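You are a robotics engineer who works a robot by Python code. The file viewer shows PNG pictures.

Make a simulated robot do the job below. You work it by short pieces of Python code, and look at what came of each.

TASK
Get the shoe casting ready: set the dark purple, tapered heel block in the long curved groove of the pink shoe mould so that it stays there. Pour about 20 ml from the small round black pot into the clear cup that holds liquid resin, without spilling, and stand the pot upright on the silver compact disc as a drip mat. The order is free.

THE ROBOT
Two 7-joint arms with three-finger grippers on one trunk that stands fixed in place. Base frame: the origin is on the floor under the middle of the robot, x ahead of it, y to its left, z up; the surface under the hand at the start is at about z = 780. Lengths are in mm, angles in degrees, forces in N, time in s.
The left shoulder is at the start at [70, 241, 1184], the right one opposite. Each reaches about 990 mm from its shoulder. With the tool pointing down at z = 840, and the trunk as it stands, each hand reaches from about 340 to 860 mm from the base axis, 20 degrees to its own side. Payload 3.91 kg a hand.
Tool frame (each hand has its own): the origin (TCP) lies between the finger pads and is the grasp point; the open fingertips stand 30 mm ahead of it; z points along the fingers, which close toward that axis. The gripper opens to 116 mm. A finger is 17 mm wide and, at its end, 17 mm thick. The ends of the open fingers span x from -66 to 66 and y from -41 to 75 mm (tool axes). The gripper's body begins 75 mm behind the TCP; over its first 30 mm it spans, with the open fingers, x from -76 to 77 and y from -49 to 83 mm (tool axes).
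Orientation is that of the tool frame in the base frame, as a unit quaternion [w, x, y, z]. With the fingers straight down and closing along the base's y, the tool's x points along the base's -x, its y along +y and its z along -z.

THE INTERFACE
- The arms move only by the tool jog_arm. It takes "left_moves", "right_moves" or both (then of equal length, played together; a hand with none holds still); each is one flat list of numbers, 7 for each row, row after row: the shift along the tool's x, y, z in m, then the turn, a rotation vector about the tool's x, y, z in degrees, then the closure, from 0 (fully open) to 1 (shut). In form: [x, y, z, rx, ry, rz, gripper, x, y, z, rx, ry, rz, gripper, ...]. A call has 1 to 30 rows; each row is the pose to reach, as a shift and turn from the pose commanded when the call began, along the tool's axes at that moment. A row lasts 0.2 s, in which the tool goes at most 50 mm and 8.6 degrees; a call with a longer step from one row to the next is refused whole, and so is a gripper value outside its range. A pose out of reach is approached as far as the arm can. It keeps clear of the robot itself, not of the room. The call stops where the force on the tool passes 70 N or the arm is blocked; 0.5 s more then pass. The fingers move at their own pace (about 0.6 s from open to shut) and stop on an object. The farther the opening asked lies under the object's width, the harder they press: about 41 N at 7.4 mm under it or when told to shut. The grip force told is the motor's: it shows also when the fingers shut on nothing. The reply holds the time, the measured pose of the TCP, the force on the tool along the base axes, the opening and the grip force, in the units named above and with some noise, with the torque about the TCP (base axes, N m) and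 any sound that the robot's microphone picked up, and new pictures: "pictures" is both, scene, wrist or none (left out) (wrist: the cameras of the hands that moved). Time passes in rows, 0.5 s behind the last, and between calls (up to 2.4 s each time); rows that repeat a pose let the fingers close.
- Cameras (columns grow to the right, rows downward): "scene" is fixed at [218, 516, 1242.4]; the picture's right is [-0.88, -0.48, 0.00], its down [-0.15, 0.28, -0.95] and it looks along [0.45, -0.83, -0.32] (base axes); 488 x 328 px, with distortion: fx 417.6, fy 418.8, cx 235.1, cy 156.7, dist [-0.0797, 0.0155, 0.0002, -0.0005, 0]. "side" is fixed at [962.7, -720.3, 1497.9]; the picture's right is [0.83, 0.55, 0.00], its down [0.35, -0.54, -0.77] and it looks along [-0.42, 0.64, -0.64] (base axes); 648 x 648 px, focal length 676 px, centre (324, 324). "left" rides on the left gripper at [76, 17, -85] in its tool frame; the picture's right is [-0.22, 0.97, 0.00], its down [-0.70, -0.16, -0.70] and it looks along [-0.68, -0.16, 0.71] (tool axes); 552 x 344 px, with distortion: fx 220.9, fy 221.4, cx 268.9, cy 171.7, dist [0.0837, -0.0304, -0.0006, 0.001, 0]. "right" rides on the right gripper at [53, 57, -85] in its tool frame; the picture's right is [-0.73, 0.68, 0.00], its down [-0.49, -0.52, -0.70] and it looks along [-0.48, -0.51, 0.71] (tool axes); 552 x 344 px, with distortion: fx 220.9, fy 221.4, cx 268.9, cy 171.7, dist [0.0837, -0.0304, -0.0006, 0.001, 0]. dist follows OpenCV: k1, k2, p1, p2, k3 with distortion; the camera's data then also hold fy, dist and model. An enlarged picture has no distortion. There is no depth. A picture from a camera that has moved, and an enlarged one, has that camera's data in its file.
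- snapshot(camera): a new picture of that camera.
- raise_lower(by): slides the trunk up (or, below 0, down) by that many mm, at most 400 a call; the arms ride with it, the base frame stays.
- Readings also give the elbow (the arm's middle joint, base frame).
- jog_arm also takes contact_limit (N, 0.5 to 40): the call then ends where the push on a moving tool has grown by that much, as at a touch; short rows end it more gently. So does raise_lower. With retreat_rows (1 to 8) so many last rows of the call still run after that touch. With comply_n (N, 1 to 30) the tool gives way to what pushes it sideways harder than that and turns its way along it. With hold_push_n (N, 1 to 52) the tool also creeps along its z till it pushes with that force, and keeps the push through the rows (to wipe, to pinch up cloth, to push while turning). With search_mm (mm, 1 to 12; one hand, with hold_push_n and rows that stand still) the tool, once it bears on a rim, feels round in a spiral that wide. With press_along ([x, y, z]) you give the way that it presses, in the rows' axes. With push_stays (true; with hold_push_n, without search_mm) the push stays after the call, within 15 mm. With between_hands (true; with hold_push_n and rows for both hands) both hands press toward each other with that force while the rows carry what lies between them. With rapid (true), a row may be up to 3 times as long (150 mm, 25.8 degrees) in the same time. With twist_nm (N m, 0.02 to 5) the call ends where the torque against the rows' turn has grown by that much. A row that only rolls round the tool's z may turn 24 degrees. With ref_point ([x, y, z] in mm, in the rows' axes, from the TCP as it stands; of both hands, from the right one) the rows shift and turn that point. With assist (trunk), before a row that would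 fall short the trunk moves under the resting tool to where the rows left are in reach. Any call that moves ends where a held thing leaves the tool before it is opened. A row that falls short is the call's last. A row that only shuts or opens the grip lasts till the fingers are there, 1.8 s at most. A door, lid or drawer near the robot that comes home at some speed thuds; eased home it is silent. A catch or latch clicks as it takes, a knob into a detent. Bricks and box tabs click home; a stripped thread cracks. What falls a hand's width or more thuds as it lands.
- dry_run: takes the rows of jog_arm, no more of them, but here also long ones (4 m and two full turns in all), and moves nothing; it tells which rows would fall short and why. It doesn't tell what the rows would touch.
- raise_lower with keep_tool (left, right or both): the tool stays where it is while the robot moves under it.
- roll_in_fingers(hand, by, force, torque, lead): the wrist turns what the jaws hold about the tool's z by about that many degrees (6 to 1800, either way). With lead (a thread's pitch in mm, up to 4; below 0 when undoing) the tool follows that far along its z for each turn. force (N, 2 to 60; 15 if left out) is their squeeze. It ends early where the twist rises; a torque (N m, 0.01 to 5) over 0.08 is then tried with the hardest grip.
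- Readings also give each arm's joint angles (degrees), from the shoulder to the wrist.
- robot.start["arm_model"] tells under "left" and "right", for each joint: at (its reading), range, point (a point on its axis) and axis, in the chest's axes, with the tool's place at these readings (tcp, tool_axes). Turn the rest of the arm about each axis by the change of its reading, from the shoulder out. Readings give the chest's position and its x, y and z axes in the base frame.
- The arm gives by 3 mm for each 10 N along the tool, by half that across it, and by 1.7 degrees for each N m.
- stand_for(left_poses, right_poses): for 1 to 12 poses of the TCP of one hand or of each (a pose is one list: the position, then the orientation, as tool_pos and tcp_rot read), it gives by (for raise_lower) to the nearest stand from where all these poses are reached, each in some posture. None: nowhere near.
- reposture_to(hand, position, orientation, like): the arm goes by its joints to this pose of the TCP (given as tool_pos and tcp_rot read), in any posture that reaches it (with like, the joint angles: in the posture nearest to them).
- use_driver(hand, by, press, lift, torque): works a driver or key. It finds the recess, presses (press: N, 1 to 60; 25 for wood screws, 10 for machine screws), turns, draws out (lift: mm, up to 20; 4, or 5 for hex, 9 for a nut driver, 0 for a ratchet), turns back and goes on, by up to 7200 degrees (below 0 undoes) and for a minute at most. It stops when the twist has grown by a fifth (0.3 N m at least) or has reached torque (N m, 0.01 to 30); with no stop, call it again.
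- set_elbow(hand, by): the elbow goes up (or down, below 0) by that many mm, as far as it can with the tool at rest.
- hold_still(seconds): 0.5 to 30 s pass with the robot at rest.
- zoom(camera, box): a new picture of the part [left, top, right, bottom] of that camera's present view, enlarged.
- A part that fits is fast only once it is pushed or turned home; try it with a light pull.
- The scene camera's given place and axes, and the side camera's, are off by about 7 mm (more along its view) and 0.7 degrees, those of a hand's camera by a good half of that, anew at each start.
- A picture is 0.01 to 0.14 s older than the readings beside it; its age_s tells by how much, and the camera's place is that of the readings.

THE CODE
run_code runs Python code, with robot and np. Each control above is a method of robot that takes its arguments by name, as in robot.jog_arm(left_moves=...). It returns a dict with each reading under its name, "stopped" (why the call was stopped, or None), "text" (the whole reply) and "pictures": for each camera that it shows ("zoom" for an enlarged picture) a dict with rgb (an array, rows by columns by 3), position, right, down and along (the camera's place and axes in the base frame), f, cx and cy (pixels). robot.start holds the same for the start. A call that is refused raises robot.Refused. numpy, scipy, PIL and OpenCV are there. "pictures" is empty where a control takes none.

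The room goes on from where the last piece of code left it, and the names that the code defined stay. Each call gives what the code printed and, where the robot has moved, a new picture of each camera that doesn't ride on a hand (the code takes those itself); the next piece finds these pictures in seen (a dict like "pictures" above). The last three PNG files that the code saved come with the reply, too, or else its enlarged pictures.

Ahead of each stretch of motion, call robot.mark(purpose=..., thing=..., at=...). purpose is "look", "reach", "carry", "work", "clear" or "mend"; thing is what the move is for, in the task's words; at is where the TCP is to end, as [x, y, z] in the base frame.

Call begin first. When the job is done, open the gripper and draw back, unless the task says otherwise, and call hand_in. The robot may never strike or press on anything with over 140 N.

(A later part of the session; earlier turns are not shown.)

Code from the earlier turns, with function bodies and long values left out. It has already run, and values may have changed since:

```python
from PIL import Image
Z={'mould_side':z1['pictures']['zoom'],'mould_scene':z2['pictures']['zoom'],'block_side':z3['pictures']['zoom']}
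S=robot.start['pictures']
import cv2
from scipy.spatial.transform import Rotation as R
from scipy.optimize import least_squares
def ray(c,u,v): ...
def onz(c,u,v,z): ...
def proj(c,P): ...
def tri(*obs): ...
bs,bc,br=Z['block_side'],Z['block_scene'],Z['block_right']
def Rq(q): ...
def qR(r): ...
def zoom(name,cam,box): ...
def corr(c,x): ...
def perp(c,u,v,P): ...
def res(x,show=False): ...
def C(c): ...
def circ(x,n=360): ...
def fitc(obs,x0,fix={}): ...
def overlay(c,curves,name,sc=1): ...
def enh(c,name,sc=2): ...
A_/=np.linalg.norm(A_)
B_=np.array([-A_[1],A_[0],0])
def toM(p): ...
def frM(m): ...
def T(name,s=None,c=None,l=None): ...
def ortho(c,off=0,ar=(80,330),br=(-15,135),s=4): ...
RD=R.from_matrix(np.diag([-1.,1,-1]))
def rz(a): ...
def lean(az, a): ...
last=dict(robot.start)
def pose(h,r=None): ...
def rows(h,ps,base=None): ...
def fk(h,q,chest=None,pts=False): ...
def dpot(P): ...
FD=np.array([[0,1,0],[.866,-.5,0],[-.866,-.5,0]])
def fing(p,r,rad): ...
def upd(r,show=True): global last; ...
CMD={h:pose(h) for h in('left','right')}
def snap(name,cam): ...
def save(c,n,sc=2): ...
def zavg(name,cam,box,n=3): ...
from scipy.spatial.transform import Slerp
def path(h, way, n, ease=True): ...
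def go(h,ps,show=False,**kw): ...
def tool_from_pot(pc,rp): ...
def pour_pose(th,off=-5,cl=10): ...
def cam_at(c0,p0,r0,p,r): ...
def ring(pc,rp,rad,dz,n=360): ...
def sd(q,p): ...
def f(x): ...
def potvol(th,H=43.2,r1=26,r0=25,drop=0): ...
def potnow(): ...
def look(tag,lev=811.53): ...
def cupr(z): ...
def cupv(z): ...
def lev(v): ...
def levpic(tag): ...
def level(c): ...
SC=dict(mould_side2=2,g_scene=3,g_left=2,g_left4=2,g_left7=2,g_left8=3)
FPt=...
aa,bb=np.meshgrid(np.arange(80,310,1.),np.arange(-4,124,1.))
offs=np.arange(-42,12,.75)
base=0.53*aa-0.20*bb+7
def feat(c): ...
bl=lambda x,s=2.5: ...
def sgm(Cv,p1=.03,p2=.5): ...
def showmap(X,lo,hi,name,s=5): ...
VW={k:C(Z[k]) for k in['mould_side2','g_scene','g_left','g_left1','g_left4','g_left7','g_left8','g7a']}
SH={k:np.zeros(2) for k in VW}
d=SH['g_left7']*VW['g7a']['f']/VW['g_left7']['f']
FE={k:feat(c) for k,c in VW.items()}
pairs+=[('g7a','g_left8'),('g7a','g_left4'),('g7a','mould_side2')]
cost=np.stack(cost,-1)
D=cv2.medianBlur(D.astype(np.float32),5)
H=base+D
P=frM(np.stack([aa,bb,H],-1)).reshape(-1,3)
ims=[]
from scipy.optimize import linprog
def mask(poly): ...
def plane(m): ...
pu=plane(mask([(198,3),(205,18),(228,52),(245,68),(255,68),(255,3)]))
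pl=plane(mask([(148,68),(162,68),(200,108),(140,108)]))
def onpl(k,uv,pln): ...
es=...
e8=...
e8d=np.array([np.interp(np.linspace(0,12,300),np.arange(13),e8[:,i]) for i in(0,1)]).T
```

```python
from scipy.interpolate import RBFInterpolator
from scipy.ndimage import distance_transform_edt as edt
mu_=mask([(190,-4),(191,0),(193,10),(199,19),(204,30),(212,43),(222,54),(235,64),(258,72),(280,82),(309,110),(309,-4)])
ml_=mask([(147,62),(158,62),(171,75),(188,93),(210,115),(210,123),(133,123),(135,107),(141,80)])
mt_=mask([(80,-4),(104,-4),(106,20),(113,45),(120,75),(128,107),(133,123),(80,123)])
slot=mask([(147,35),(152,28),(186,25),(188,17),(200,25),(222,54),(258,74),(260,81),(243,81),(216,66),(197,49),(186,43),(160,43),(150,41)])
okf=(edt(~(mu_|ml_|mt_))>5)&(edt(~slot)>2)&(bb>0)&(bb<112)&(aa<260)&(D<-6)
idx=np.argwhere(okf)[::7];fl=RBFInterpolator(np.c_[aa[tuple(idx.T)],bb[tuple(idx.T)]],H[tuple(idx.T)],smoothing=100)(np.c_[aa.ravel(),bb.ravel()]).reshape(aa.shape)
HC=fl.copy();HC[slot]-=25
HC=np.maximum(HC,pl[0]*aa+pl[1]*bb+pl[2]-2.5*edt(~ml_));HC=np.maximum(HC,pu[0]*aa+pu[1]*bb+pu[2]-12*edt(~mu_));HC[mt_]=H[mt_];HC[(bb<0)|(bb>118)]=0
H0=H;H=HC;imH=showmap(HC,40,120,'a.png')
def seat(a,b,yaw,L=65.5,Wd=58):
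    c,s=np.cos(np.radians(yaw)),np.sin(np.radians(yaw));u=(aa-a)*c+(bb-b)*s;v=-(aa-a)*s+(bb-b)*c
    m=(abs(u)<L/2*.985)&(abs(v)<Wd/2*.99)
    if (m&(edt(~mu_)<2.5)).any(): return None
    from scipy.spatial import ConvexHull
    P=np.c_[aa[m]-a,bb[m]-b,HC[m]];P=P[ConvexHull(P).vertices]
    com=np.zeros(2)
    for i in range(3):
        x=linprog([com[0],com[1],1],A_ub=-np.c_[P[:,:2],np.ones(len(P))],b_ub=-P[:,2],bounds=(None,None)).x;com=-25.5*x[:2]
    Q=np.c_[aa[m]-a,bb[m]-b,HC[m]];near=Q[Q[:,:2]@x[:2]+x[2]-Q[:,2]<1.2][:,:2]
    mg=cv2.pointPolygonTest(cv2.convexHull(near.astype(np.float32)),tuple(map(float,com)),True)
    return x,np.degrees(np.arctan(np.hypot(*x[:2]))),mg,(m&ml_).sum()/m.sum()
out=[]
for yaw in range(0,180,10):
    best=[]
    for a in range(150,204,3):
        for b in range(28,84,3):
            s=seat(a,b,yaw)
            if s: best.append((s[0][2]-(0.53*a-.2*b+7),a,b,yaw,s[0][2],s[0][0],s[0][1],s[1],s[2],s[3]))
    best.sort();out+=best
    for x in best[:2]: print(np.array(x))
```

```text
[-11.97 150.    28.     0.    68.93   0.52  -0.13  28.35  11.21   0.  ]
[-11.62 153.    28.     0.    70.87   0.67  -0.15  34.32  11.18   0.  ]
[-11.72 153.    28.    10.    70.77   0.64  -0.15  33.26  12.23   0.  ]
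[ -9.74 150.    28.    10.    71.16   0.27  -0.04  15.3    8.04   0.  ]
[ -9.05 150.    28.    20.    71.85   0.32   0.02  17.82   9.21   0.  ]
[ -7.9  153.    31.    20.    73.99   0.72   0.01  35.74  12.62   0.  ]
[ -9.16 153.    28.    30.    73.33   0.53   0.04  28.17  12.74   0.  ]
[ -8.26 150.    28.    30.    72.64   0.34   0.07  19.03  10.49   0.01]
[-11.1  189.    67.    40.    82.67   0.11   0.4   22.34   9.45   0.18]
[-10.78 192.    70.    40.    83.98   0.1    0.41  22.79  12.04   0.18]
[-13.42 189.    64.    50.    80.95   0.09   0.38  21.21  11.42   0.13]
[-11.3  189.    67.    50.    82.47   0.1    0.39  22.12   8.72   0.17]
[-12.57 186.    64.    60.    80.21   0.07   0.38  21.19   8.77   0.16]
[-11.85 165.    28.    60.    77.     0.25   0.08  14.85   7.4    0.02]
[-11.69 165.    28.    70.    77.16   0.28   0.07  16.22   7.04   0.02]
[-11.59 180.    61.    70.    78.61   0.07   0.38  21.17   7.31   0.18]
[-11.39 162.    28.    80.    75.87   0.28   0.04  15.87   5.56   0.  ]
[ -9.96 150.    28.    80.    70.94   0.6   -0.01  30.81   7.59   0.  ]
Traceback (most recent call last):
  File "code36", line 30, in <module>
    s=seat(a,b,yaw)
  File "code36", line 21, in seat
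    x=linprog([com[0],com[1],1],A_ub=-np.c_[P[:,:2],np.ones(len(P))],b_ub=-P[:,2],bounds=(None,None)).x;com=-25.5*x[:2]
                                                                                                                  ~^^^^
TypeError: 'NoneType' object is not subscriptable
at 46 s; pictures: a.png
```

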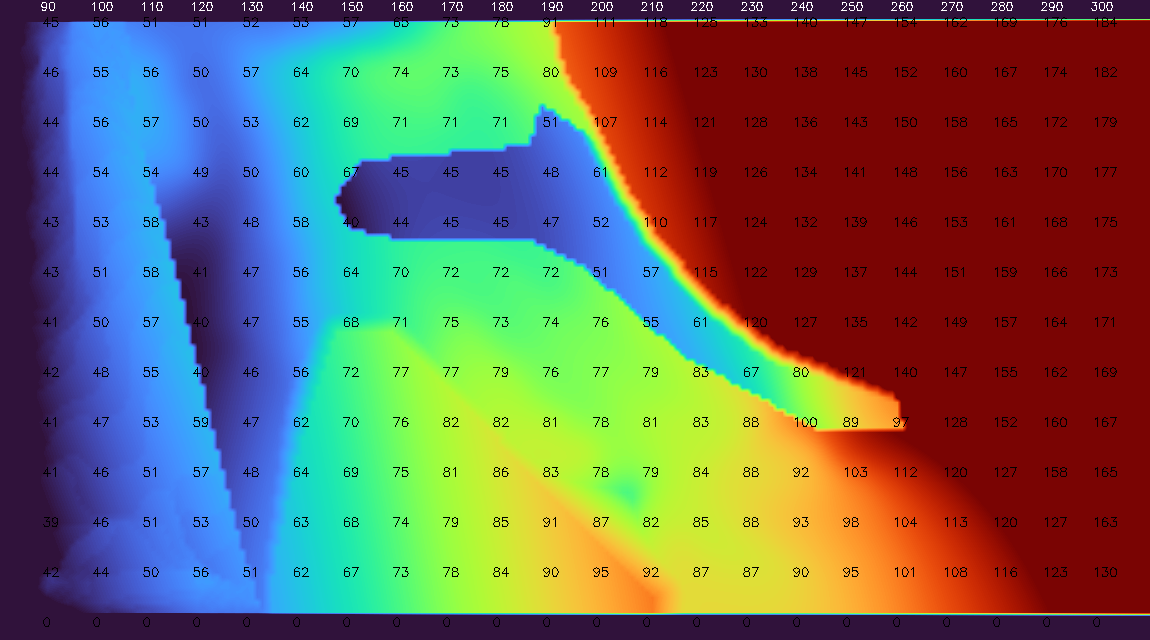

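```python
for b in range(31,70,3):
    c=[x for x in out if x[2]==b and x[1]>160];c.sort()
    for x in c[:2]: print(np.array(x))
print('wide across')
for b in range(31,62,3):
    c=[]
    for yaw in(50,60,70,80):
        for a in range(159,190,3):
            try:s=seat(a,b,yaw,58,65.5)
            except Exception: s=None
            if s:c.append((s[0][2]-(0.53*a-.2*b+7),a,b,yaw,s[0][2],s[0][0],s[0][1],s[1],s[2],s[3]))
    c.sort();print(np.array(c[0]))
```

```text
[-11.56 168.    31.    60.    78.28   0.27   0.08  15.76   9.33   0.02]
[-10.98 165.    31.    60.    77.27   0.24   0.08  14.49   6.33   0.03]
[-10.76 168.    34.    60.    78.48   0.26   0.09  15.17   8.72   0.03]
[-10.53 168.    34.    70.    78.71   0.29   0.08  16.81   8.74   0.04]
[-10.49 171.    37.    60.    79.74   0.27   0.09  15.71  10.52   0.04]
[ -9.9  168.    37.    60.    78.74   0.24   0.09  14.54   7.72   0.05]
[ -9.61 171.    40.    60.    80.02   0.26   0.09  15.47   8.49   0.05]
[ -9.39 171.    40.    70.    80.24   0.3    0.08  17.19   9.82   0.06]
[ -9.46 174.    43.    60.    81.16   0.34   0.1   19.45  12.36   0.06]
[ -8.39 171.    43.    60.    80.64   0.37   0.08  20.71   6.89   0.07]
[ -9.64 177.    46.    60.    81.97   0.34   0.11  19.58  14.72   0.06]
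[ -9.27 174.    46.    60.    80.75   0.33   0.12  19.31  14.03   0.08]
[ -9.27 177.    49.    60.    81.74   0.32   0.13  19.04  14.25   0.09]
[ -8.88 174.    49.    60.    80.54   0.31   0.14  18.81  12.98   0.11]
[ -9.32 180.    52.    60.    82.68   0.31   0.14  18.7    7.84   0.09]
[ -9.25 177.    52.    50.    81.16   0.29   0.16  18.25  11.7    0.1 ]
[ -9.48 180.    55.    50.    81.92   0.27   0.19  17.93  11.17   0.11]
[ -8.98 180.    55.    60.    82.42   0.28   0.17  18.19   9.1    0.12]
[ -9.57 183.    58.    50.    82.82   0.25   0.2   17.76  10.76   0.12]
[ -9.01 180.    58.    50.    81.79   0.24   0.21  17.7   11.89   0.14]
[-11.59 180.    61.    70.    78.61   0.07   0.38  21.17   7.31   0.18]
[ -9.78 186.    61.    50.    83.6    0.23   0.22  17.67   8.63   0.12]
[-13.42 189.    64.    50.    80.95   0.09   0.38  21.21  11.42   0.13]
[-12.57 186.    64.    60.    80.21   0.07   0.38  21.19   8.77   0.16]
[-11.43 189.    67.    60.    82.34   0.1    0.35  19.88  19.14   0.16]
[-11.3  189.    67.    50.    82.47   0.1    0.39  22.12   8.72   0.17]
wide across
[-10.77 159.    31.    80.    74.3    0.27   0.    14.92   3.99   0.  ]
[-10.08 165.    34.    60.    77.57   0.26   0.08  15.33   6.44   0.04]
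[ -8.36 165.    37.    60.    78.69   0.39   0.06  21.66   5.62   0.06]
[ -8.64 168.    40.    60.    79.4    0.37   0.08  20.84   6.74   0.07]
[ -9.12 171.    43.    60.    79.91   0.36   0.12  20.89  11.38   0.08]
[ -8.52 171.    46.    60.    79.91   0.36   0.14  21.23  10.8    0.11]
[ -8.05 174.    49.    60.    81.37   0.39   0.17  23.18  12.69   0.12]
[ -8.42 174.    52.    50.    80.4    0.29   0.16  18.32   5.12   0.15]
[ -8.24 177.    55.    60.    81.57   0.28   0.17  18.19   5.68   0.16]
[ -9.05 171.    58.    80.    76.98   0.09   0.39  21.67  16.67   0.2 ]
[-11.59 180.    61.    60.    78.61   0.07   0.38  21.17   7.31   0.2 ]
at 46 s; pictures: none, as the robot has not moved
```

```python
for u in [(514,341),(317,567),(100,431)]: print(onz(C(bs),*u,781))
for u in [(138,248),(268,277),(328,217)]: print(onz(C(bc),*u,781))
B0=(np.array([599.5,-378.8,780.5]),rz(-90.2))
def hl(h): return np.interp(h,[0,7,62.5],[33.2,33.2,19.6])
def hw(h): return np.interp(h,[0,7,62.5],[29.5,29.5,17.2])
def bwire(B):
    sq=lambda h:np.array([[hl(h)*i,hw(h)*j,h] for i,j in[(1,1),(1,-1),(-1,-1),(-1,1),(1,1)]])
    a,b,c=sq(0),sq(7),sq(62.5)
    P=list(a)+[b[0]]+list(c)+[c[1],b[1],a[1],a[2],b[2],c[2],c[3],b[3],a[3]];return B[0]+B[1].apply(np.array(P))
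overlay(bs,[bwire(B0)],'a.png');overlay(bc,[bwire(B0)],'b.png',2)
def seatpose(a,b,yaw,z=None,ga=None,gb=None):
    x=seat(a,b,yaw)[0] if z is None else (ga,gb,z)
    n=-x[0]*A_-x[1]*B_+np.array([0,0,1]);n/=np.linalg.norm(n)
    c,s=np.cos(np.radians(yaw)),np.sin(np.radians(yaw));u=c*A_+s*B_+np.array([0,0,x[0]*c+x[1]*s]);u/=np.linalg.norm(u)
    return frM([a,b,x[2]]),R.from_matrix(np.c_[u,np.cross(n,u),n])
print(seat(176,48,57));B1=seatpose(176,48,57);print(B1[0],B1[1].as_matrix())
overlay(Z['mould_side2'],[bwire(B1)],'c.png')
# grasp in the block frame
LE=13;hc=35
rb=lean(180,LE)*rz(90)*rz(-60)*RD
rad=(hw(hc)+8.5/np.cos(np.radians(12.5)))/.866
dirs=rb.apply(FD);print(dirs);zt=rb.apply([0,0,1]);i1=dirs[:,0].argmax()
def cons(x):
    p=np.array([x[0],0,x[1]]);T=p+dirs*rad+zt*21.5
    return [T[i1][0]-hl(T[i1][2])-8.5/np.cos(np.radians(13.7)),T[(i1+1)%3][2]-hc]
x=least_squares(cons,[0,55]).x;pb=np.array([x[0],0,x[1]]);print('rad',rad,'width',2*(rad-8.5),pb,pb+dirs*rad+zt*21.5,hl(hc))
def tool_from_block(B): return B[0]+B[1].apply(pb),B[1]*rb
print(tool_from_block(B0)[0],tool_from_block(B1)[0],tool_from_block(B1)[1].apply([0,0,1]))
a2,b2=np.meshgrid(np.arange(310,342,2.),np.arange(0,119,2.))
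MPts=np.vstack([frM(np.stack([aa,bb,HC],-1))[(bb>=0)&(bb<=118)],frM(np.stack([a2,b2,np.minimum(pu[0]*a2+pu[1]*b2+pu[2],193)],-1)).reshape(-1,3)])
wall=np.array([[a,0,z] for a in range(80,332,2) for z in np.arange(0,HC[5,min(a-80,229)],2)]);MPts=np.vstack([MPts,frM(wall)])
from scipy.spatial import cKDTree
KT=cKDTree(MPts)
for op in(0,4,8): print(op,[round(KT.query(f)[0].min()-8.5,1) for f in fing(*tool_from_block(B1),rad+op)])
```

```text
[ 628.87 -346.59  781.  ]
[ 628.47 -411.4   781.  ]
[ 570.75 -411.93  781.  ]
[ 628.31 -345.41  781.  ]
[ 570.26 -346.51  781.  ]
[ 569.97 -410.84  781.  ]
(array([ 0.32,  0.13, 81.38]), np.float64(19.12364084209638), 13.76835589302697, np.float64(0.08236564947339994))
[ 822.31 -262.22  861.88] [[ 0.59  0.81 -0.02]
 [-0.76  0.56  0.33]
 [ 0.27 -0.18  0.94]]
[[-0.49  0.87 -0.11]
 [-0.49 -0.87 -0.11]
 [ 0.97 -0.    0.22]]
rad 36.95262178552878 width 56.905243571057554 [-8.81  0.   60.11] [[-21.98  32.    35.  ]
 [-21.97 -32.    35.  ]
 [ 32.03  -0.    47.47]] 26.33873873873874
[ 599.53 -369.99  840.61] [ 816.2  -235.86  916.27] [ 0.15 -0.49 -0.86]
0 [np.float64(32.0), np.float64(7.9), np.float64(39.7)]
4 [np.float64(32.4), np.float64(5.5), np.float64(40.5)]
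8 [np.float64(31.1), np.float64(3.6), np.float64(41.6)]
at 46 s; pictures: a.png, b.png, c.png
```

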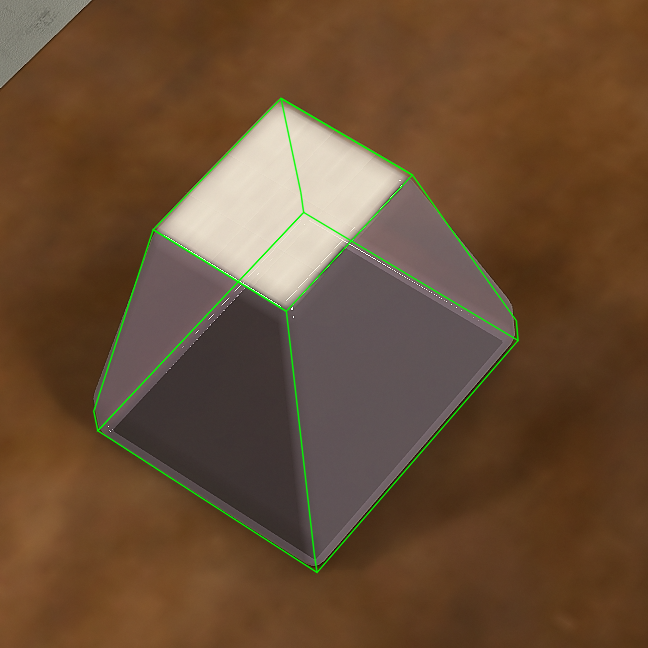

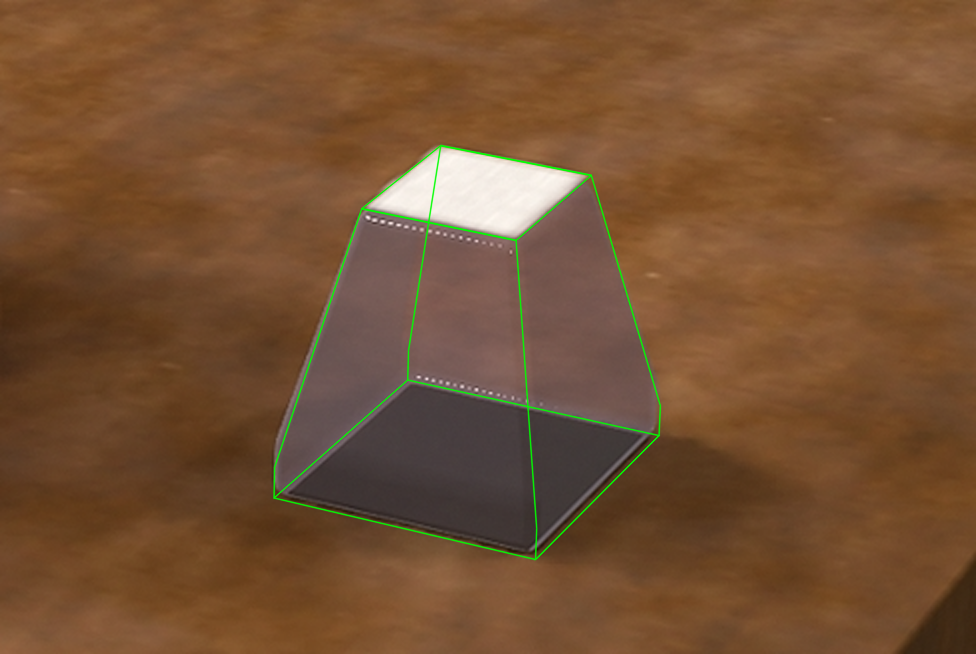

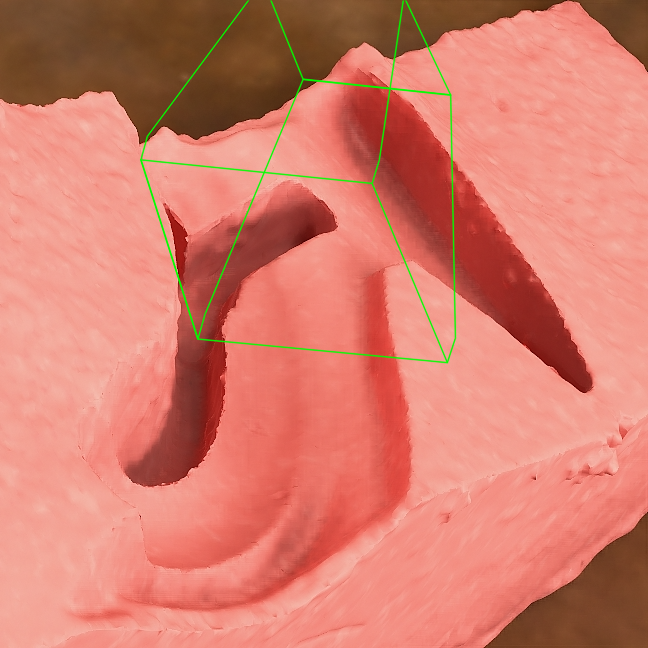

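```python
def hl(h): return np.interp(h,[0,10.5,62.5],[33.3,33.3,19.8])
def hw(h): return np.interp(h,[0,10.5,62.5],[29.6,29.6,17.4])
LE=13.5;hc=37
rb=lean(180,LE)*rz(30)*RD;rad=(hw(hc)+8.5/np.cos(np.radians(13)))/.866
dirs=rb.apply(FD);zt=rb.apply([0,0,1]);i1=dirs[:,0].argmax()
x=least_squares(cons,[0,55]).x;pb=np.array([x[0]-.5,0,x[1]]);print('rad',rad,pb,pb+dirs*rad+zt*21.5,hl(hc))
print(seat(178,51,56));B1=seatpose(178,51,56)
for op in(0,4,8): print(op,[round(KT.query(f)[0].min()-8.5,1) for f in fing(*tool_from_block(B1),rad+op)])
CMD['right']=(np.array([602.9,-377.3,998.]),pose('right')[1]);print(pose('right')[0])
PB,RB=tool_from_block(B0);P1,R1=tool_from_block(B1);n1=B1[1].apply([0,0,1])
ps=path('right',[(PB-RB.apply([0,0,55]),RB,.26)],11)
rest=[(PB,RB,.3),(PB+[0,10,60],RB,.6),(np.array([680,-270,965.]),Slerp([0,1],R.concatenate([RB,R1]))(.5),.6),(P1+n1*50,R1,.6),(P1,R1,.6),(P1-R1.apply([0,0,50]),R1,.4)]
d=robot.dry_run(right_moves=rows('right',ps+rest))['text'];print(d)
if 'every row' in d:
    robot.mark(purpose='reach',thing='dark purple, tapered heel block',at=[float(v) for v in PB.round()])
    go('right',ps)
    c=snap('r2','right');overlay(c,[bwire(B0)],'a.png',2)
    c=zoom('bs2','side',[160,410,310,560]);overlay(c,[bwire(B0)]+fing(*pose('right'),last['right_width']/2+8.5),'b.png')
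```

```text
rad 37.07422312232811 [-9.77  0.   62.23] [[-22.78  32.11  37.  ]
 [-22.77 -32.11  37.  ]
 [ 31.3   -0.    49.98]] 26.420192307692307
(array([ 0.31,  0.14, 81.91]), np.float64(18.691145393225586), 7.301180499019704, np.float64(0.0931174089068826))
0 [np.float64(32.9), np.float64(8.1), np.float64(40.0)]
4 [np.float64(33.1), np.float64(5.9), np.float64(41.0)]
8 [np.float64(33.8), np.float64(3.9), np.float64(42.0)]
[ 602.7 -377.   997.4]
every row is in reach
t 48.7 pos [ 598.8 -354.7  895.5] err [-0.78  1.49 -0.71] rot err [0.02 0.11 0.4 ] F [0.6, -0.5, -0.1] w 85.9 gf 0.0 q [144.0, -13.2, -19.3, 102.0, 25.5, -51.8, 56.9] chest [5.6, 0.0, 1073.9]
at 49 s; pictures: scene, side, a.png, b.png
```

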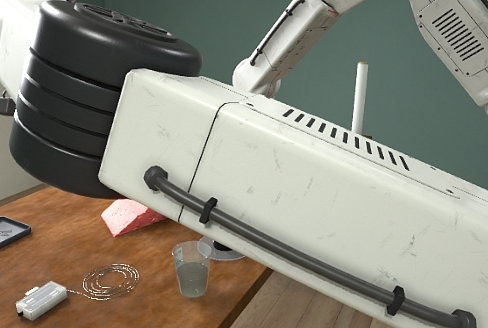

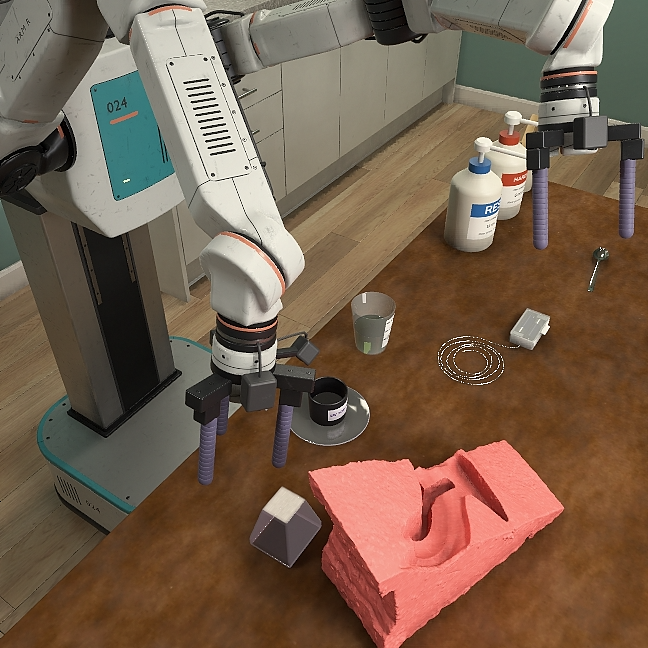

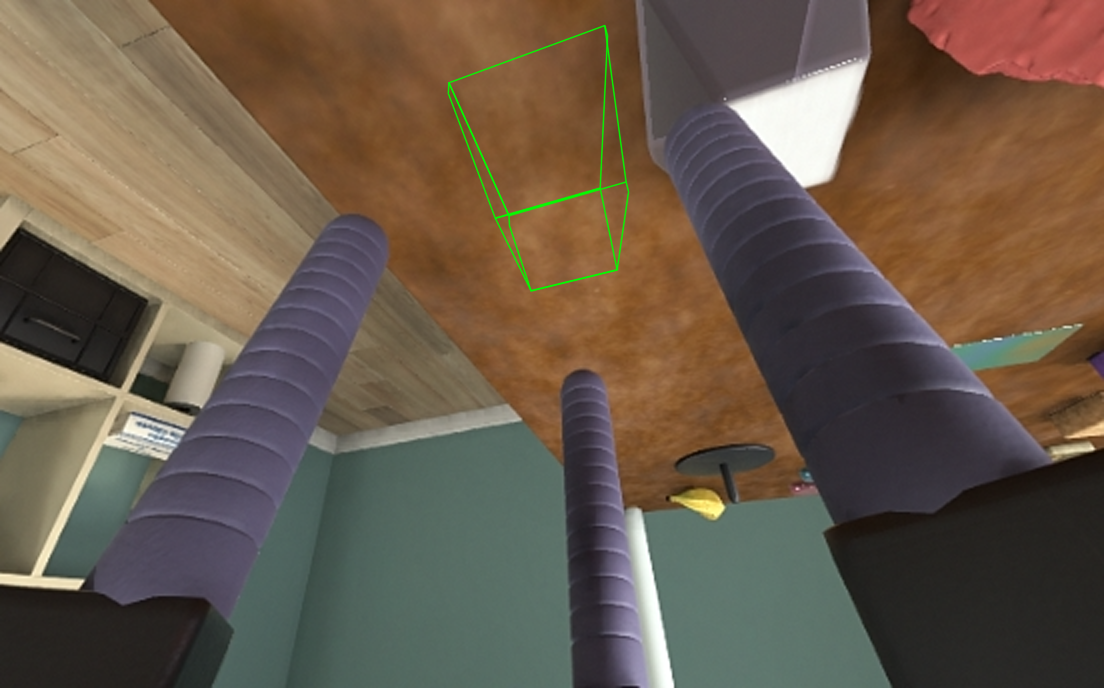

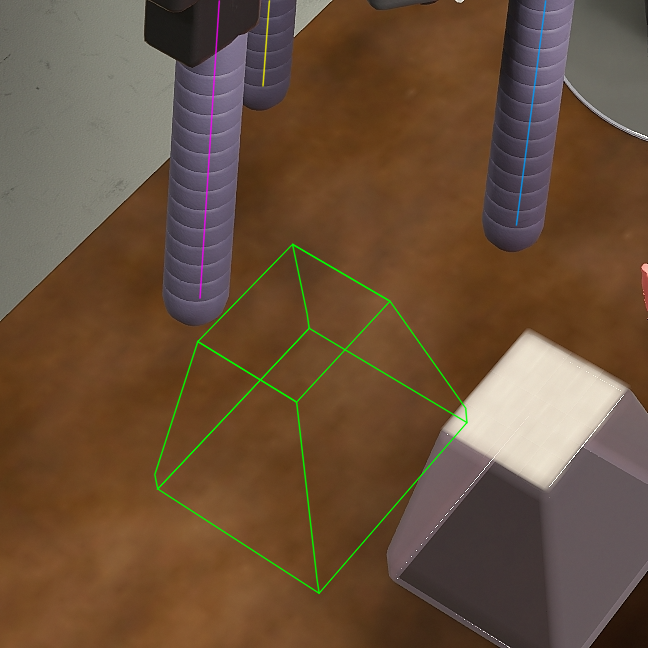

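```python
print(last['text'])
save(zoom('bs3','side',[230,470,340,580]),'a.png',1)
c=snap('l9','left');u=proj(C(c),[670,-375,810])[0];print(u)
save(zoom('bl3','left',[u[0]-50,u[1]-33,u[0]+50,u[1]+33]),'b.png')
c=zoom('ms3','side',[385,440,520,575])
print('mould shift px',cv2.phaseCorrelate(c['rgb'][...,1].astype(np.float32),Z['mould_side2']['rgb'][...,1].astype(np.float32)))
save(zoom('br3','right',[300,0,552,120]),'c.png')
```

```text
t: 48.7
left_tool_pos: [814.5, 46.4, 1065.0]
left_tcp_rot: [0.222, 0.57, 0.791, -0.035]
left_contact_force: [0.3, -0.6, -0.4]
left_ft_torque: [-0.01, -0.01, 0.02]
left_width: 116.0
left_grasp_force: 0.1
left_joint angles: [110.9, 16.9, 80.6, 53.4, -42.9, -87.3, -10.0]
left_elbow: [411.7, 318.4, 1197.6]
right_tool_pos: [598.8, -354.7, 895.5]
right_tcp_rot: [0.058, 0.495, 0.861, -0.102]
right_contact_force: [0.6, -0.5, -0.1]
right_ft_torque: [-0.02, -0.02, -0.02]
right_width: 85.9
right_grasp_force: 0.0
right_joint angles: [144.0, -13.2, -19.3, 102.0, 25.5, -51.8, 56.9]
right_elbow: [308.1, -167.2, 1349.2]
right joints allow a turn about the tool's z of: [10.0, -300.0]
trunk travel left (down, up): [-611.0, 229.0]
chest position: [5.6, 0.0, 1073.9]
chest axes: [[1.0, 0.0, -0.0049], [0.0, 1.0, 0.0], [0.0049, 0.0, 1.0]]
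[157.27 169.29]
mould shift px ((-0.00023390859490746152, 0.020979485528471287), 0.9837016773794396)
at 49 s; pictures: a.png, b.png, c.png
```

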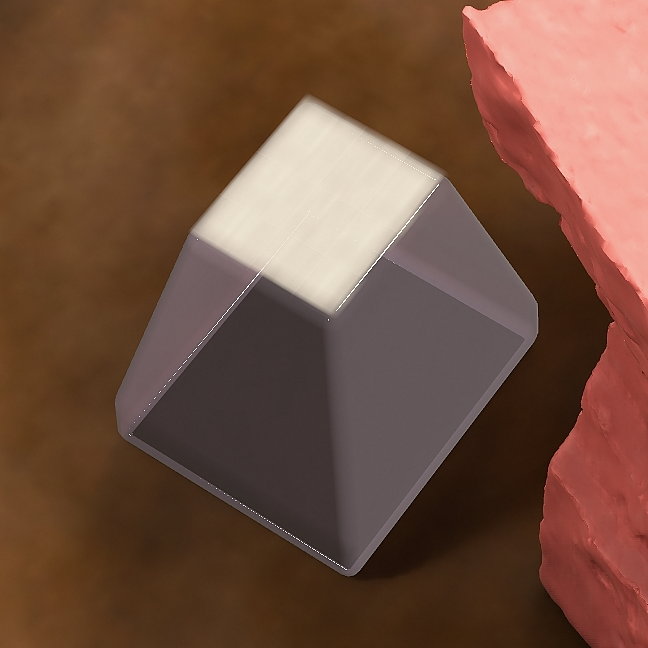

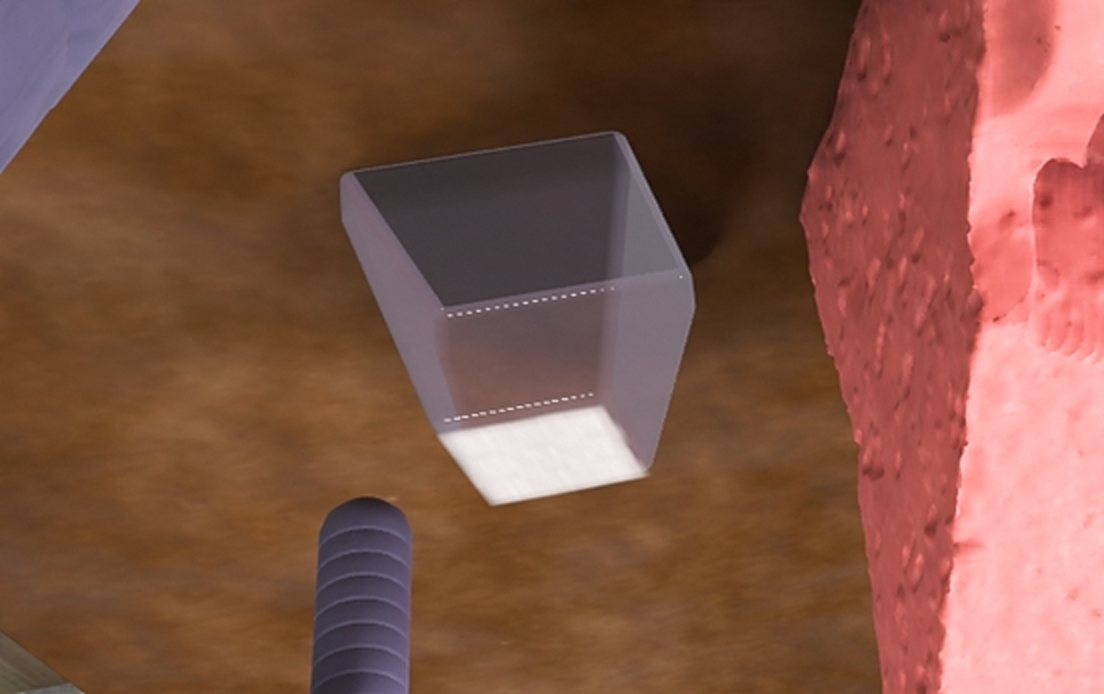

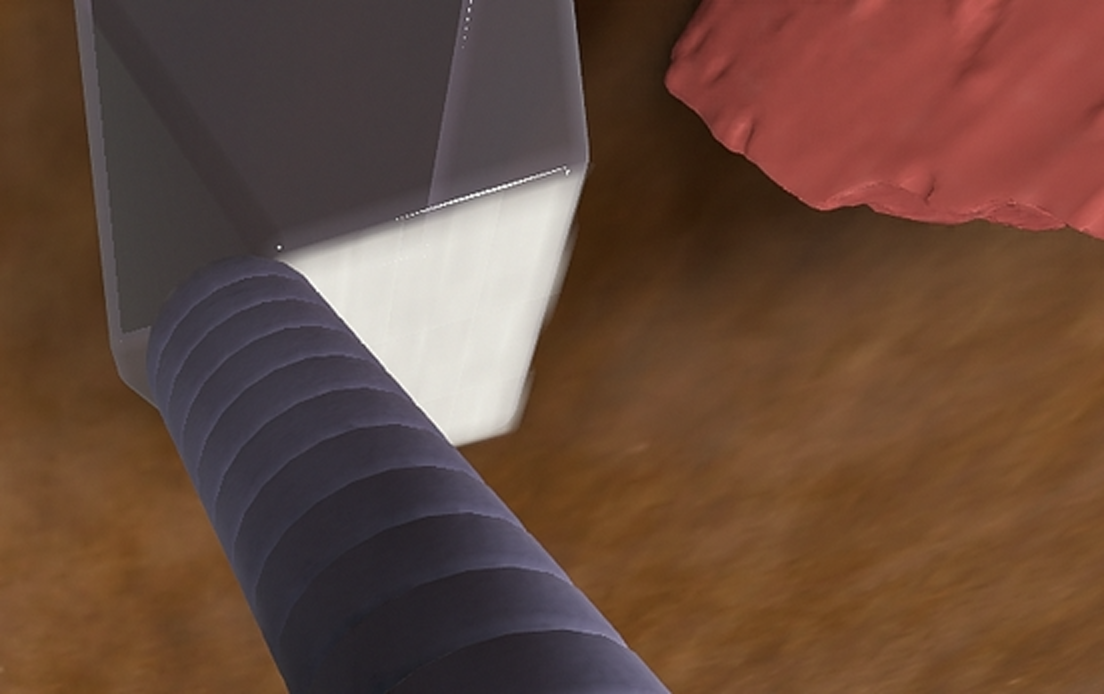

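```python
def fitblock(obs,B,free6=False):
    def mk(x): return (B[0]+x[:3],R.from_rotvec(x[3:])*B[1]) if free6 else (B[0]+[x[0],x[1],0],R.from_rotvec([0,0,x[2]])*B[1])
    def f(x):
        b=mk(x);return np.concatenate([perp(C(c),*uv,b[0]+b[1].apply(P)) for c,uv,P in obs])
    s=least_squares(f,np.zeros(6 if free6 else 3));return mk(s.x),s.fun
tp_=lambda i,j:np.array([19.2*i,16.9*j,62.5]);bt_=lambda i,j:np.array([32.5*i,29*j,.5])
c=Z['bs3']
B0n,e=fitblock([(c,(309,94),tp_(-1,-1)),(c,(447,176),tp_(-1,1)),(c,(330,318),tp_(1,1)),(c,(191,235),tp_(1,-1)),(c,(537,337),bt_(-1,1)),(c,(351,577),bt_(1,1)),(c,(120,435),bt_(1,-1))],B0)
print(B0n[0],B0n[1].as_euler('zyx',degrees=True),e)
c=Z['bl3'];b_,e=fitblock([(c,(437,433),tp_(-1,-1)),(c,(603,403),tp_(-1,1)),(c,(650,475),tp_(1,1)),(c,(491,506),tp_(1,-1))] and [(c,(u/2,v/2),P) for (u,v),P in [((437,433),tp_(-1,-1)),((603,403),tp_(-1,1)),((650,475),tp_(1,1)),((491,506),tp_(1,-1)),((341,173),bt_(-1,-1)),((622,130),bt_(-1,1))]],B0);print(b_[0],b_[1].as_euler('zyx',degrees=True),e)
def box(lo,hi,s=4): return np.stack(np.meshgrid(*[np.linspace(a,b,max(2,int((b-a)/s)+1)) for a,b in zip(lo,hi)]),-1).reshape(-1,3)
def cyl(r,z0,z1): return np.array([[r*np.cos(t),r*np.sin(t),z] for t in np.linspace(0,6.28,40) for z in np.arange(z0,z1+1,5)])
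def gmodel(rad):
    P=[cyl(30,-105,-75),cyl(42,-190,-105),cyl(62,-285,-190),box([35,39,-112],[76,80,-70],8)]
    for k in range(3): P+=[rz(120*k).apply(np.vstack([box([-11,25,-112],[11,83,-88]),box([-11,rad-13,-90],[11,rad+13,-73]),cyl(8.5,-75,25)[::3]+[0,rad,0]]))]
    return np.vstack(P)
a2,z2=np.meshgrid(np.arange(0,119,2.),np.arange(0,190,2.));KT=cKDTree(np.vstack([MPts,frM(np.stack([np.full(a2.shape,333),a2,z2*(1-a2/850)],-1)).reshape(-1,3)]))
def clear(p,r,rad): return round(KT.query(p+r.apply(gmodel(rad)))[0].min(),1)
def grasp(side,hc=37):
    rb=lean(270,side)*lean(180,LE)*rz(30)*RD;dirs=rb.apply(FD);zt=rb.apply([0,0,1])
    def cons(x):
        T=x[:3]+dirs*x[3]+zt*21.5
        return [T[2][0]-hl(T[2][2])-8.78,T[0][1]-hw(T[0][2])-8.73,-T[1][1]-hw(T[1][2])-8.73,(T[0][2]+T[1][2])/2-hc]
    x=least_squares(cons,[-9,0,60,37]).x;return x[:3]-[.5,0,0],rb,x[3],x[:3]+dirs*x[3]+zt*21.5
for side in(0,3,5,7):
    pb,rb,rad,T_=grasp(side,39);PB,RB=tool_from_block(B0n)
    print(side,T_.round(1).tolist(),'pick',[clear(PB-RB.apply([0,0,d]),RB,50) for d in(0,15,30,50)],'place',[round(KT.query(fing(*tool_from_block(B1),rad+op)[1])[0].min()-8.5,1) for op in(0,4,8)])
p,r=pose('right');c=zoom('gr','side',[170,290,370,490]);im=c['rgb'].copy()
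for q in proj(C(c),p+r.apply(gmodel(51.4)))[::2]: cv2.circle(im,(int(q[0]),int(q[1])),0,(0,255,0))
Image.fromarray(im).save('a.png')
print([onpl('g_left8',u,pu).tolist() for u in[(530,700),(522,780),(512,860),(500,950),(497,1030)]])
```

```text
[ 671.39 -364.97  780.5 ] [-89.86   0.    -0.  ] [-0.24  0.53  0.   -0.07  0.32 -0.13 -0.17 -0.32 -0.14  0.18  0.28  0.25 -0.05 -0.44]
[ 670.54 -365.12  780.5 ] [-90.02   0.    -0.  ] [ 0.21  0.01  0.16  0.07 -0.48  0.12  0.34 -0.29  0.16 -0.1  -0.37  0.06]
0 [[-21.9, 31.6, 39.0], [-21.9, -31.6, 39.0], [31.4, -0.0, 51.8]] pick [np.float64(8.4), np.float64(18.4), np.float64(24.0), np.float64(25.6)] place [np.float64(10.0), np.float64(7.9), np.float64(5.9)]
3 [[-22.0, 31.3, 40.7], [-22.0, -32.0, 37.3], [31.4, -1.1, 51.8]] pick [np.float64(14.4), np.float64(23.6), np.float64(26.2), np.float64(28.7)] place [np.float64(8.4), np.float64(6.1), np.float64(3.9)]
5 [[-22.1, 31.0, 41.8], [-22.1, -32.3, 36.2], [31.4, -1.8, 51.8]] pick [np.float64(18.4), np.float64(25.4), np.float64(27.7), np.float64(30.8)] place [np.float64(7.3), np.float64(4.9), np.float64(2.6)]
7 [[-22.3, 30.7, 42.9], [-22.3, -32.6, 35.1], [31.4, -2.5, 51.8]] pick [np.float64(22.5), np.float64(26.5), np.float64(29.3), np.float64(33.1)] place [np.float64(6.2), np.float64(3.8), np.float64(1.3)]
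[[203.5, 0.6, 113.6], [216.8, 0.4, 123.3], [230.3, -0.2, 133.3], [246.0, -1.0, 144.9], [260.7, -0.2, 155.5]]
at 49 s; pictures: a.png
```

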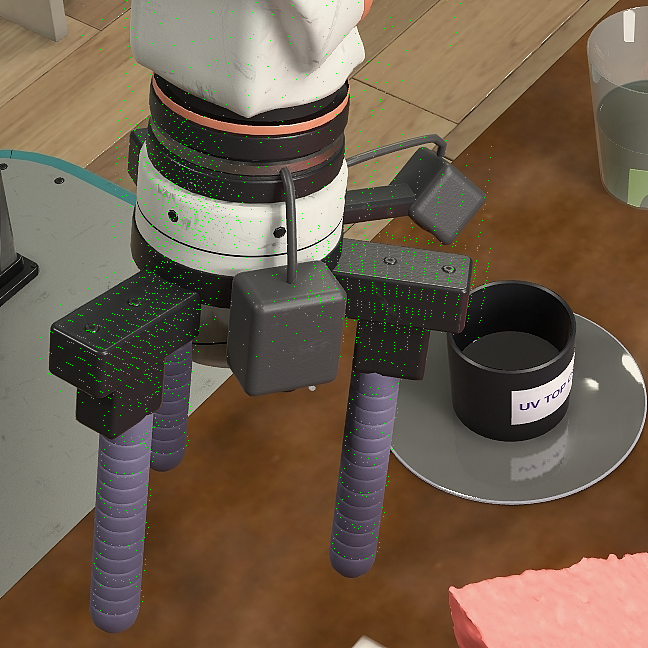

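```python
def boxwire(lo,hi):
    x0,y0,z0=lo;x1,y1,z1=hi
    return np.array([[x0,y0,z0],[x1,y0,z0],[x1,y1,z0],[x0,y1,z0],[x0,y0,z0],[x0,y0,z1],[x1,y0,z1],[x1,y0,z0],[x1,y0,z1],[x1,y1,z1],[x1,y1,z0],[x1,y1,z1],[x0,y1,z1],[x0,y1,z0],[x0,y1,z1],[x0,y0,z1]],float)
lo,hi=[42,-17,-130],[70,17,-85]
bw=rz(150).apply(boxwire(lo,hi));rw=[rz(120*k).apply(boxwire([-11,25,-112],[11,83,-88])) for k in range(3)]
p,r=pose('right');overlay(Z['gr'],[p+r.apply(w) for w in[bw]+rw],'a.png')
u=proj(C(Z['l9']),p+r.apply([0,0,-90]))[0];print(u)
c=zoom('grl','left',[max(0,u[0]-70),u[1]-50,max(0,u[0]-70)+140,u[1]+50]);overlay(c,[p+r.apply(w) for w in[bw]+rw],'b.png',2)
p0_,r0_=pose('right',robot.start);overlay(S['side'],[p0_+r0_.apply(w) for w in[bw]+rw],'c.png',4);Image.open('c.png').crop((340,400,1140,1300)).save('c.png')
```

```text
[115.85 245.92]
at 49 s; pictures: a.png, b.png, c.png
```

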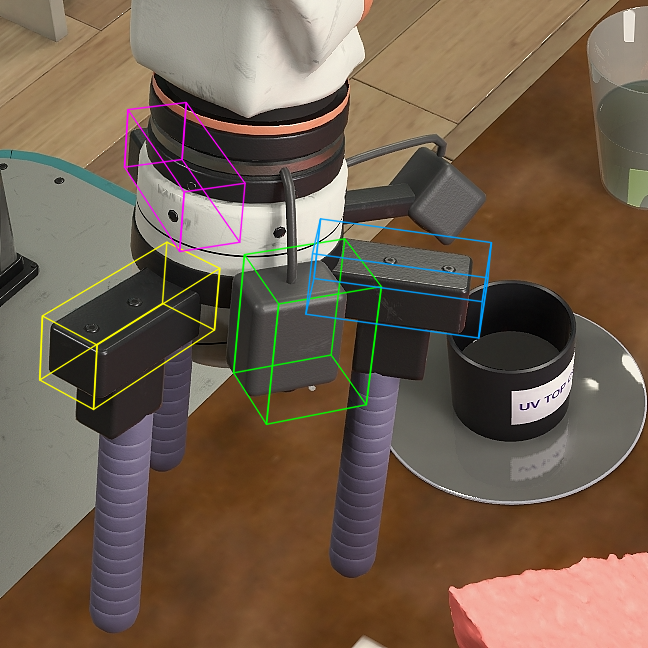

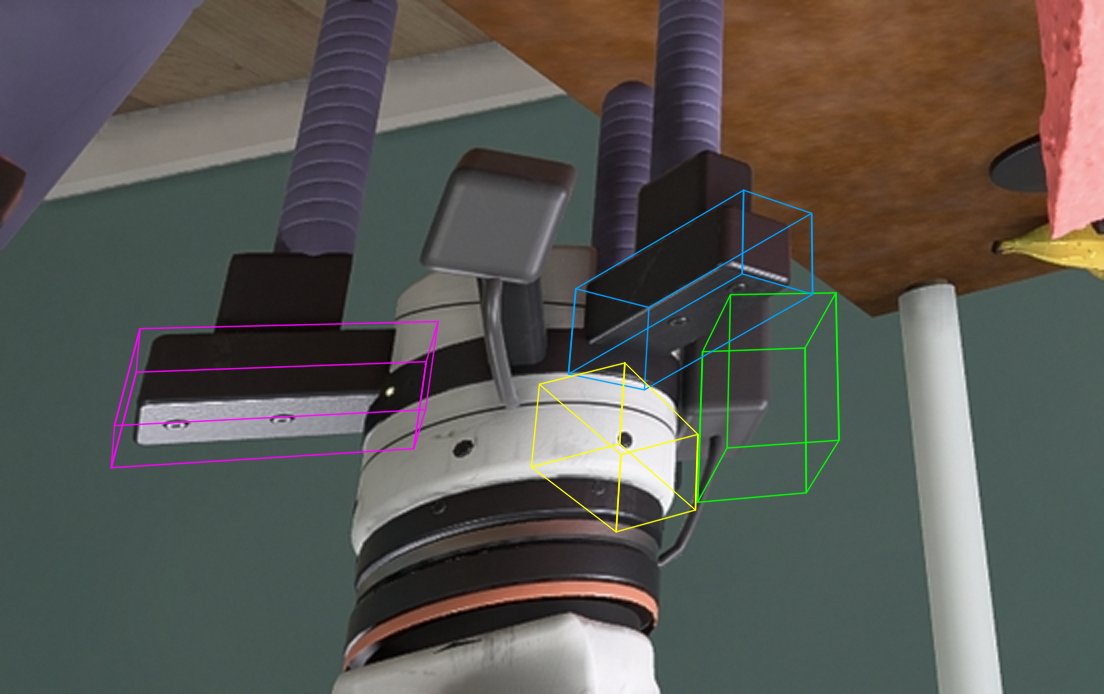

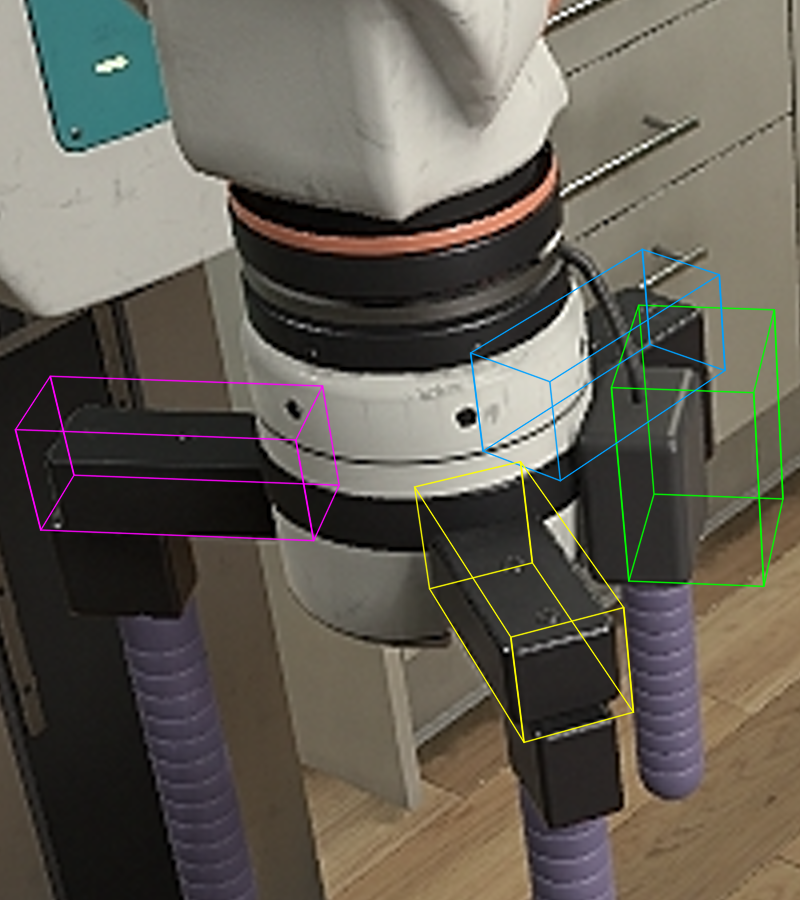

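```python
def gmodel(rad):
    P=[cyl(30,-105,-75),cyl(40,-190,-105),cyl(62,-285,-190),box([35,39,-112],[76,80,-70],8),rz(150).apply(box([33,-19,-124],[56,19,-78])),rz(150).apply(box([38,-3,-162],[49,3,-120]))]
    for k in range(3): P+=[rz(120*k).apply(np.vstack([box([-11,25,-108],[11,78,-88]),box([-11,rad-13,-90],[11,rad+16,-73]),cyl(8.5,-75,25)[::4]+[0,rad,0]]))]
    return np.vstack(P)
B0=(np.array([671.0,-365.1,780.5]),rz(-90.1))
for side in(0,2,4):
    pb,rb,rad,T_=grasp(side,39);PB,RB=tool_from_block(B0)
    print(side,'pick',[clear(PB-RB.apply([0,0,d]),RB,50) for d in(0,10,20,30,40,50)])
ps=path('right',[(PB-RB.apply([0,0,52]),RB,.27)],7)
cl_=[clear(p,r,52) for p,r,_ in ps];print(cl_,[min(f[:,2].min() for f in fing(p,r,51))-8.5 for p,r,_ in ps])
d=robot.dry_run(right_moves=rows('right',ps+[(PB,RB,.3)]))['text'];print(d)
if 'every row' in d and min(cl_)>10:
    robot.mark(purpose='reach',thing='dark purple, tapered heel block',at=[float(v) for v in PB.round()])
    go('right',ps)
    c=snap('r3','right');overlay(c,[bwire(B0)]+fing(*pose('right'),last['right_width']/2+8.5),'a.png',2)
    c=zoom('bs4','side',[210,425,360,575]);overlay(c,[bwire(B0)]+fing(*pose('right'),last['right_width']/2+8.5),'b.png')
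    c=zoom('bl4','left',[85,140,235,290]);overlay(c,[bwire(B0)]+fing(*pose('right'),last['right_width']/2+8.5),'c.png',3)
```

```text
0 pick [np.float64(11.4), np.float64(12.7), np.float64(13.5), np.float64(14.2), np.float64(18.0), np.float64(22.7)]
2 pick [np.float64(15.2), np.float64(16.7), np.float64(17.8), np.float64(19.0), np.float64(22.7), np.float64(26.8)]
4 pick [np.float64(19.1), np.float64(20.8), np.float64(22.2), np.float64(23.7), np.float64(27.2), np.float64(28.6)]
[np.float64(75.1), np.float64(67.8), np.float64(58.8), np.float64(49.7), np.float64(40.6), np.float64(32.1), np.float64(27.5)] [np.float64(860.5282671821574), np.float64(859.9258794282806), np.float64(859.1614364949136), np.float64(858.3469151714486), np.float64(857.5918231759221), np.float64(857.0030777550786), np.float64(856.6858800953731)]
every row is in reach
t 50.5 pos [ 665.3 -341.4  895.1] err [0.06 1.78 0.04] rot err [-0.11  0.15 -0.07] F [0.1, -0.4, 0.8] w 85.9 gf 0.0 q [138.2, -12.8, -19.2, 91.3, 26.7, -53.1, 60.7] chest [6.0, -0.1, 1073.9]
at 51 s; pictures: scene, side, a.png, b.png, c.png
```

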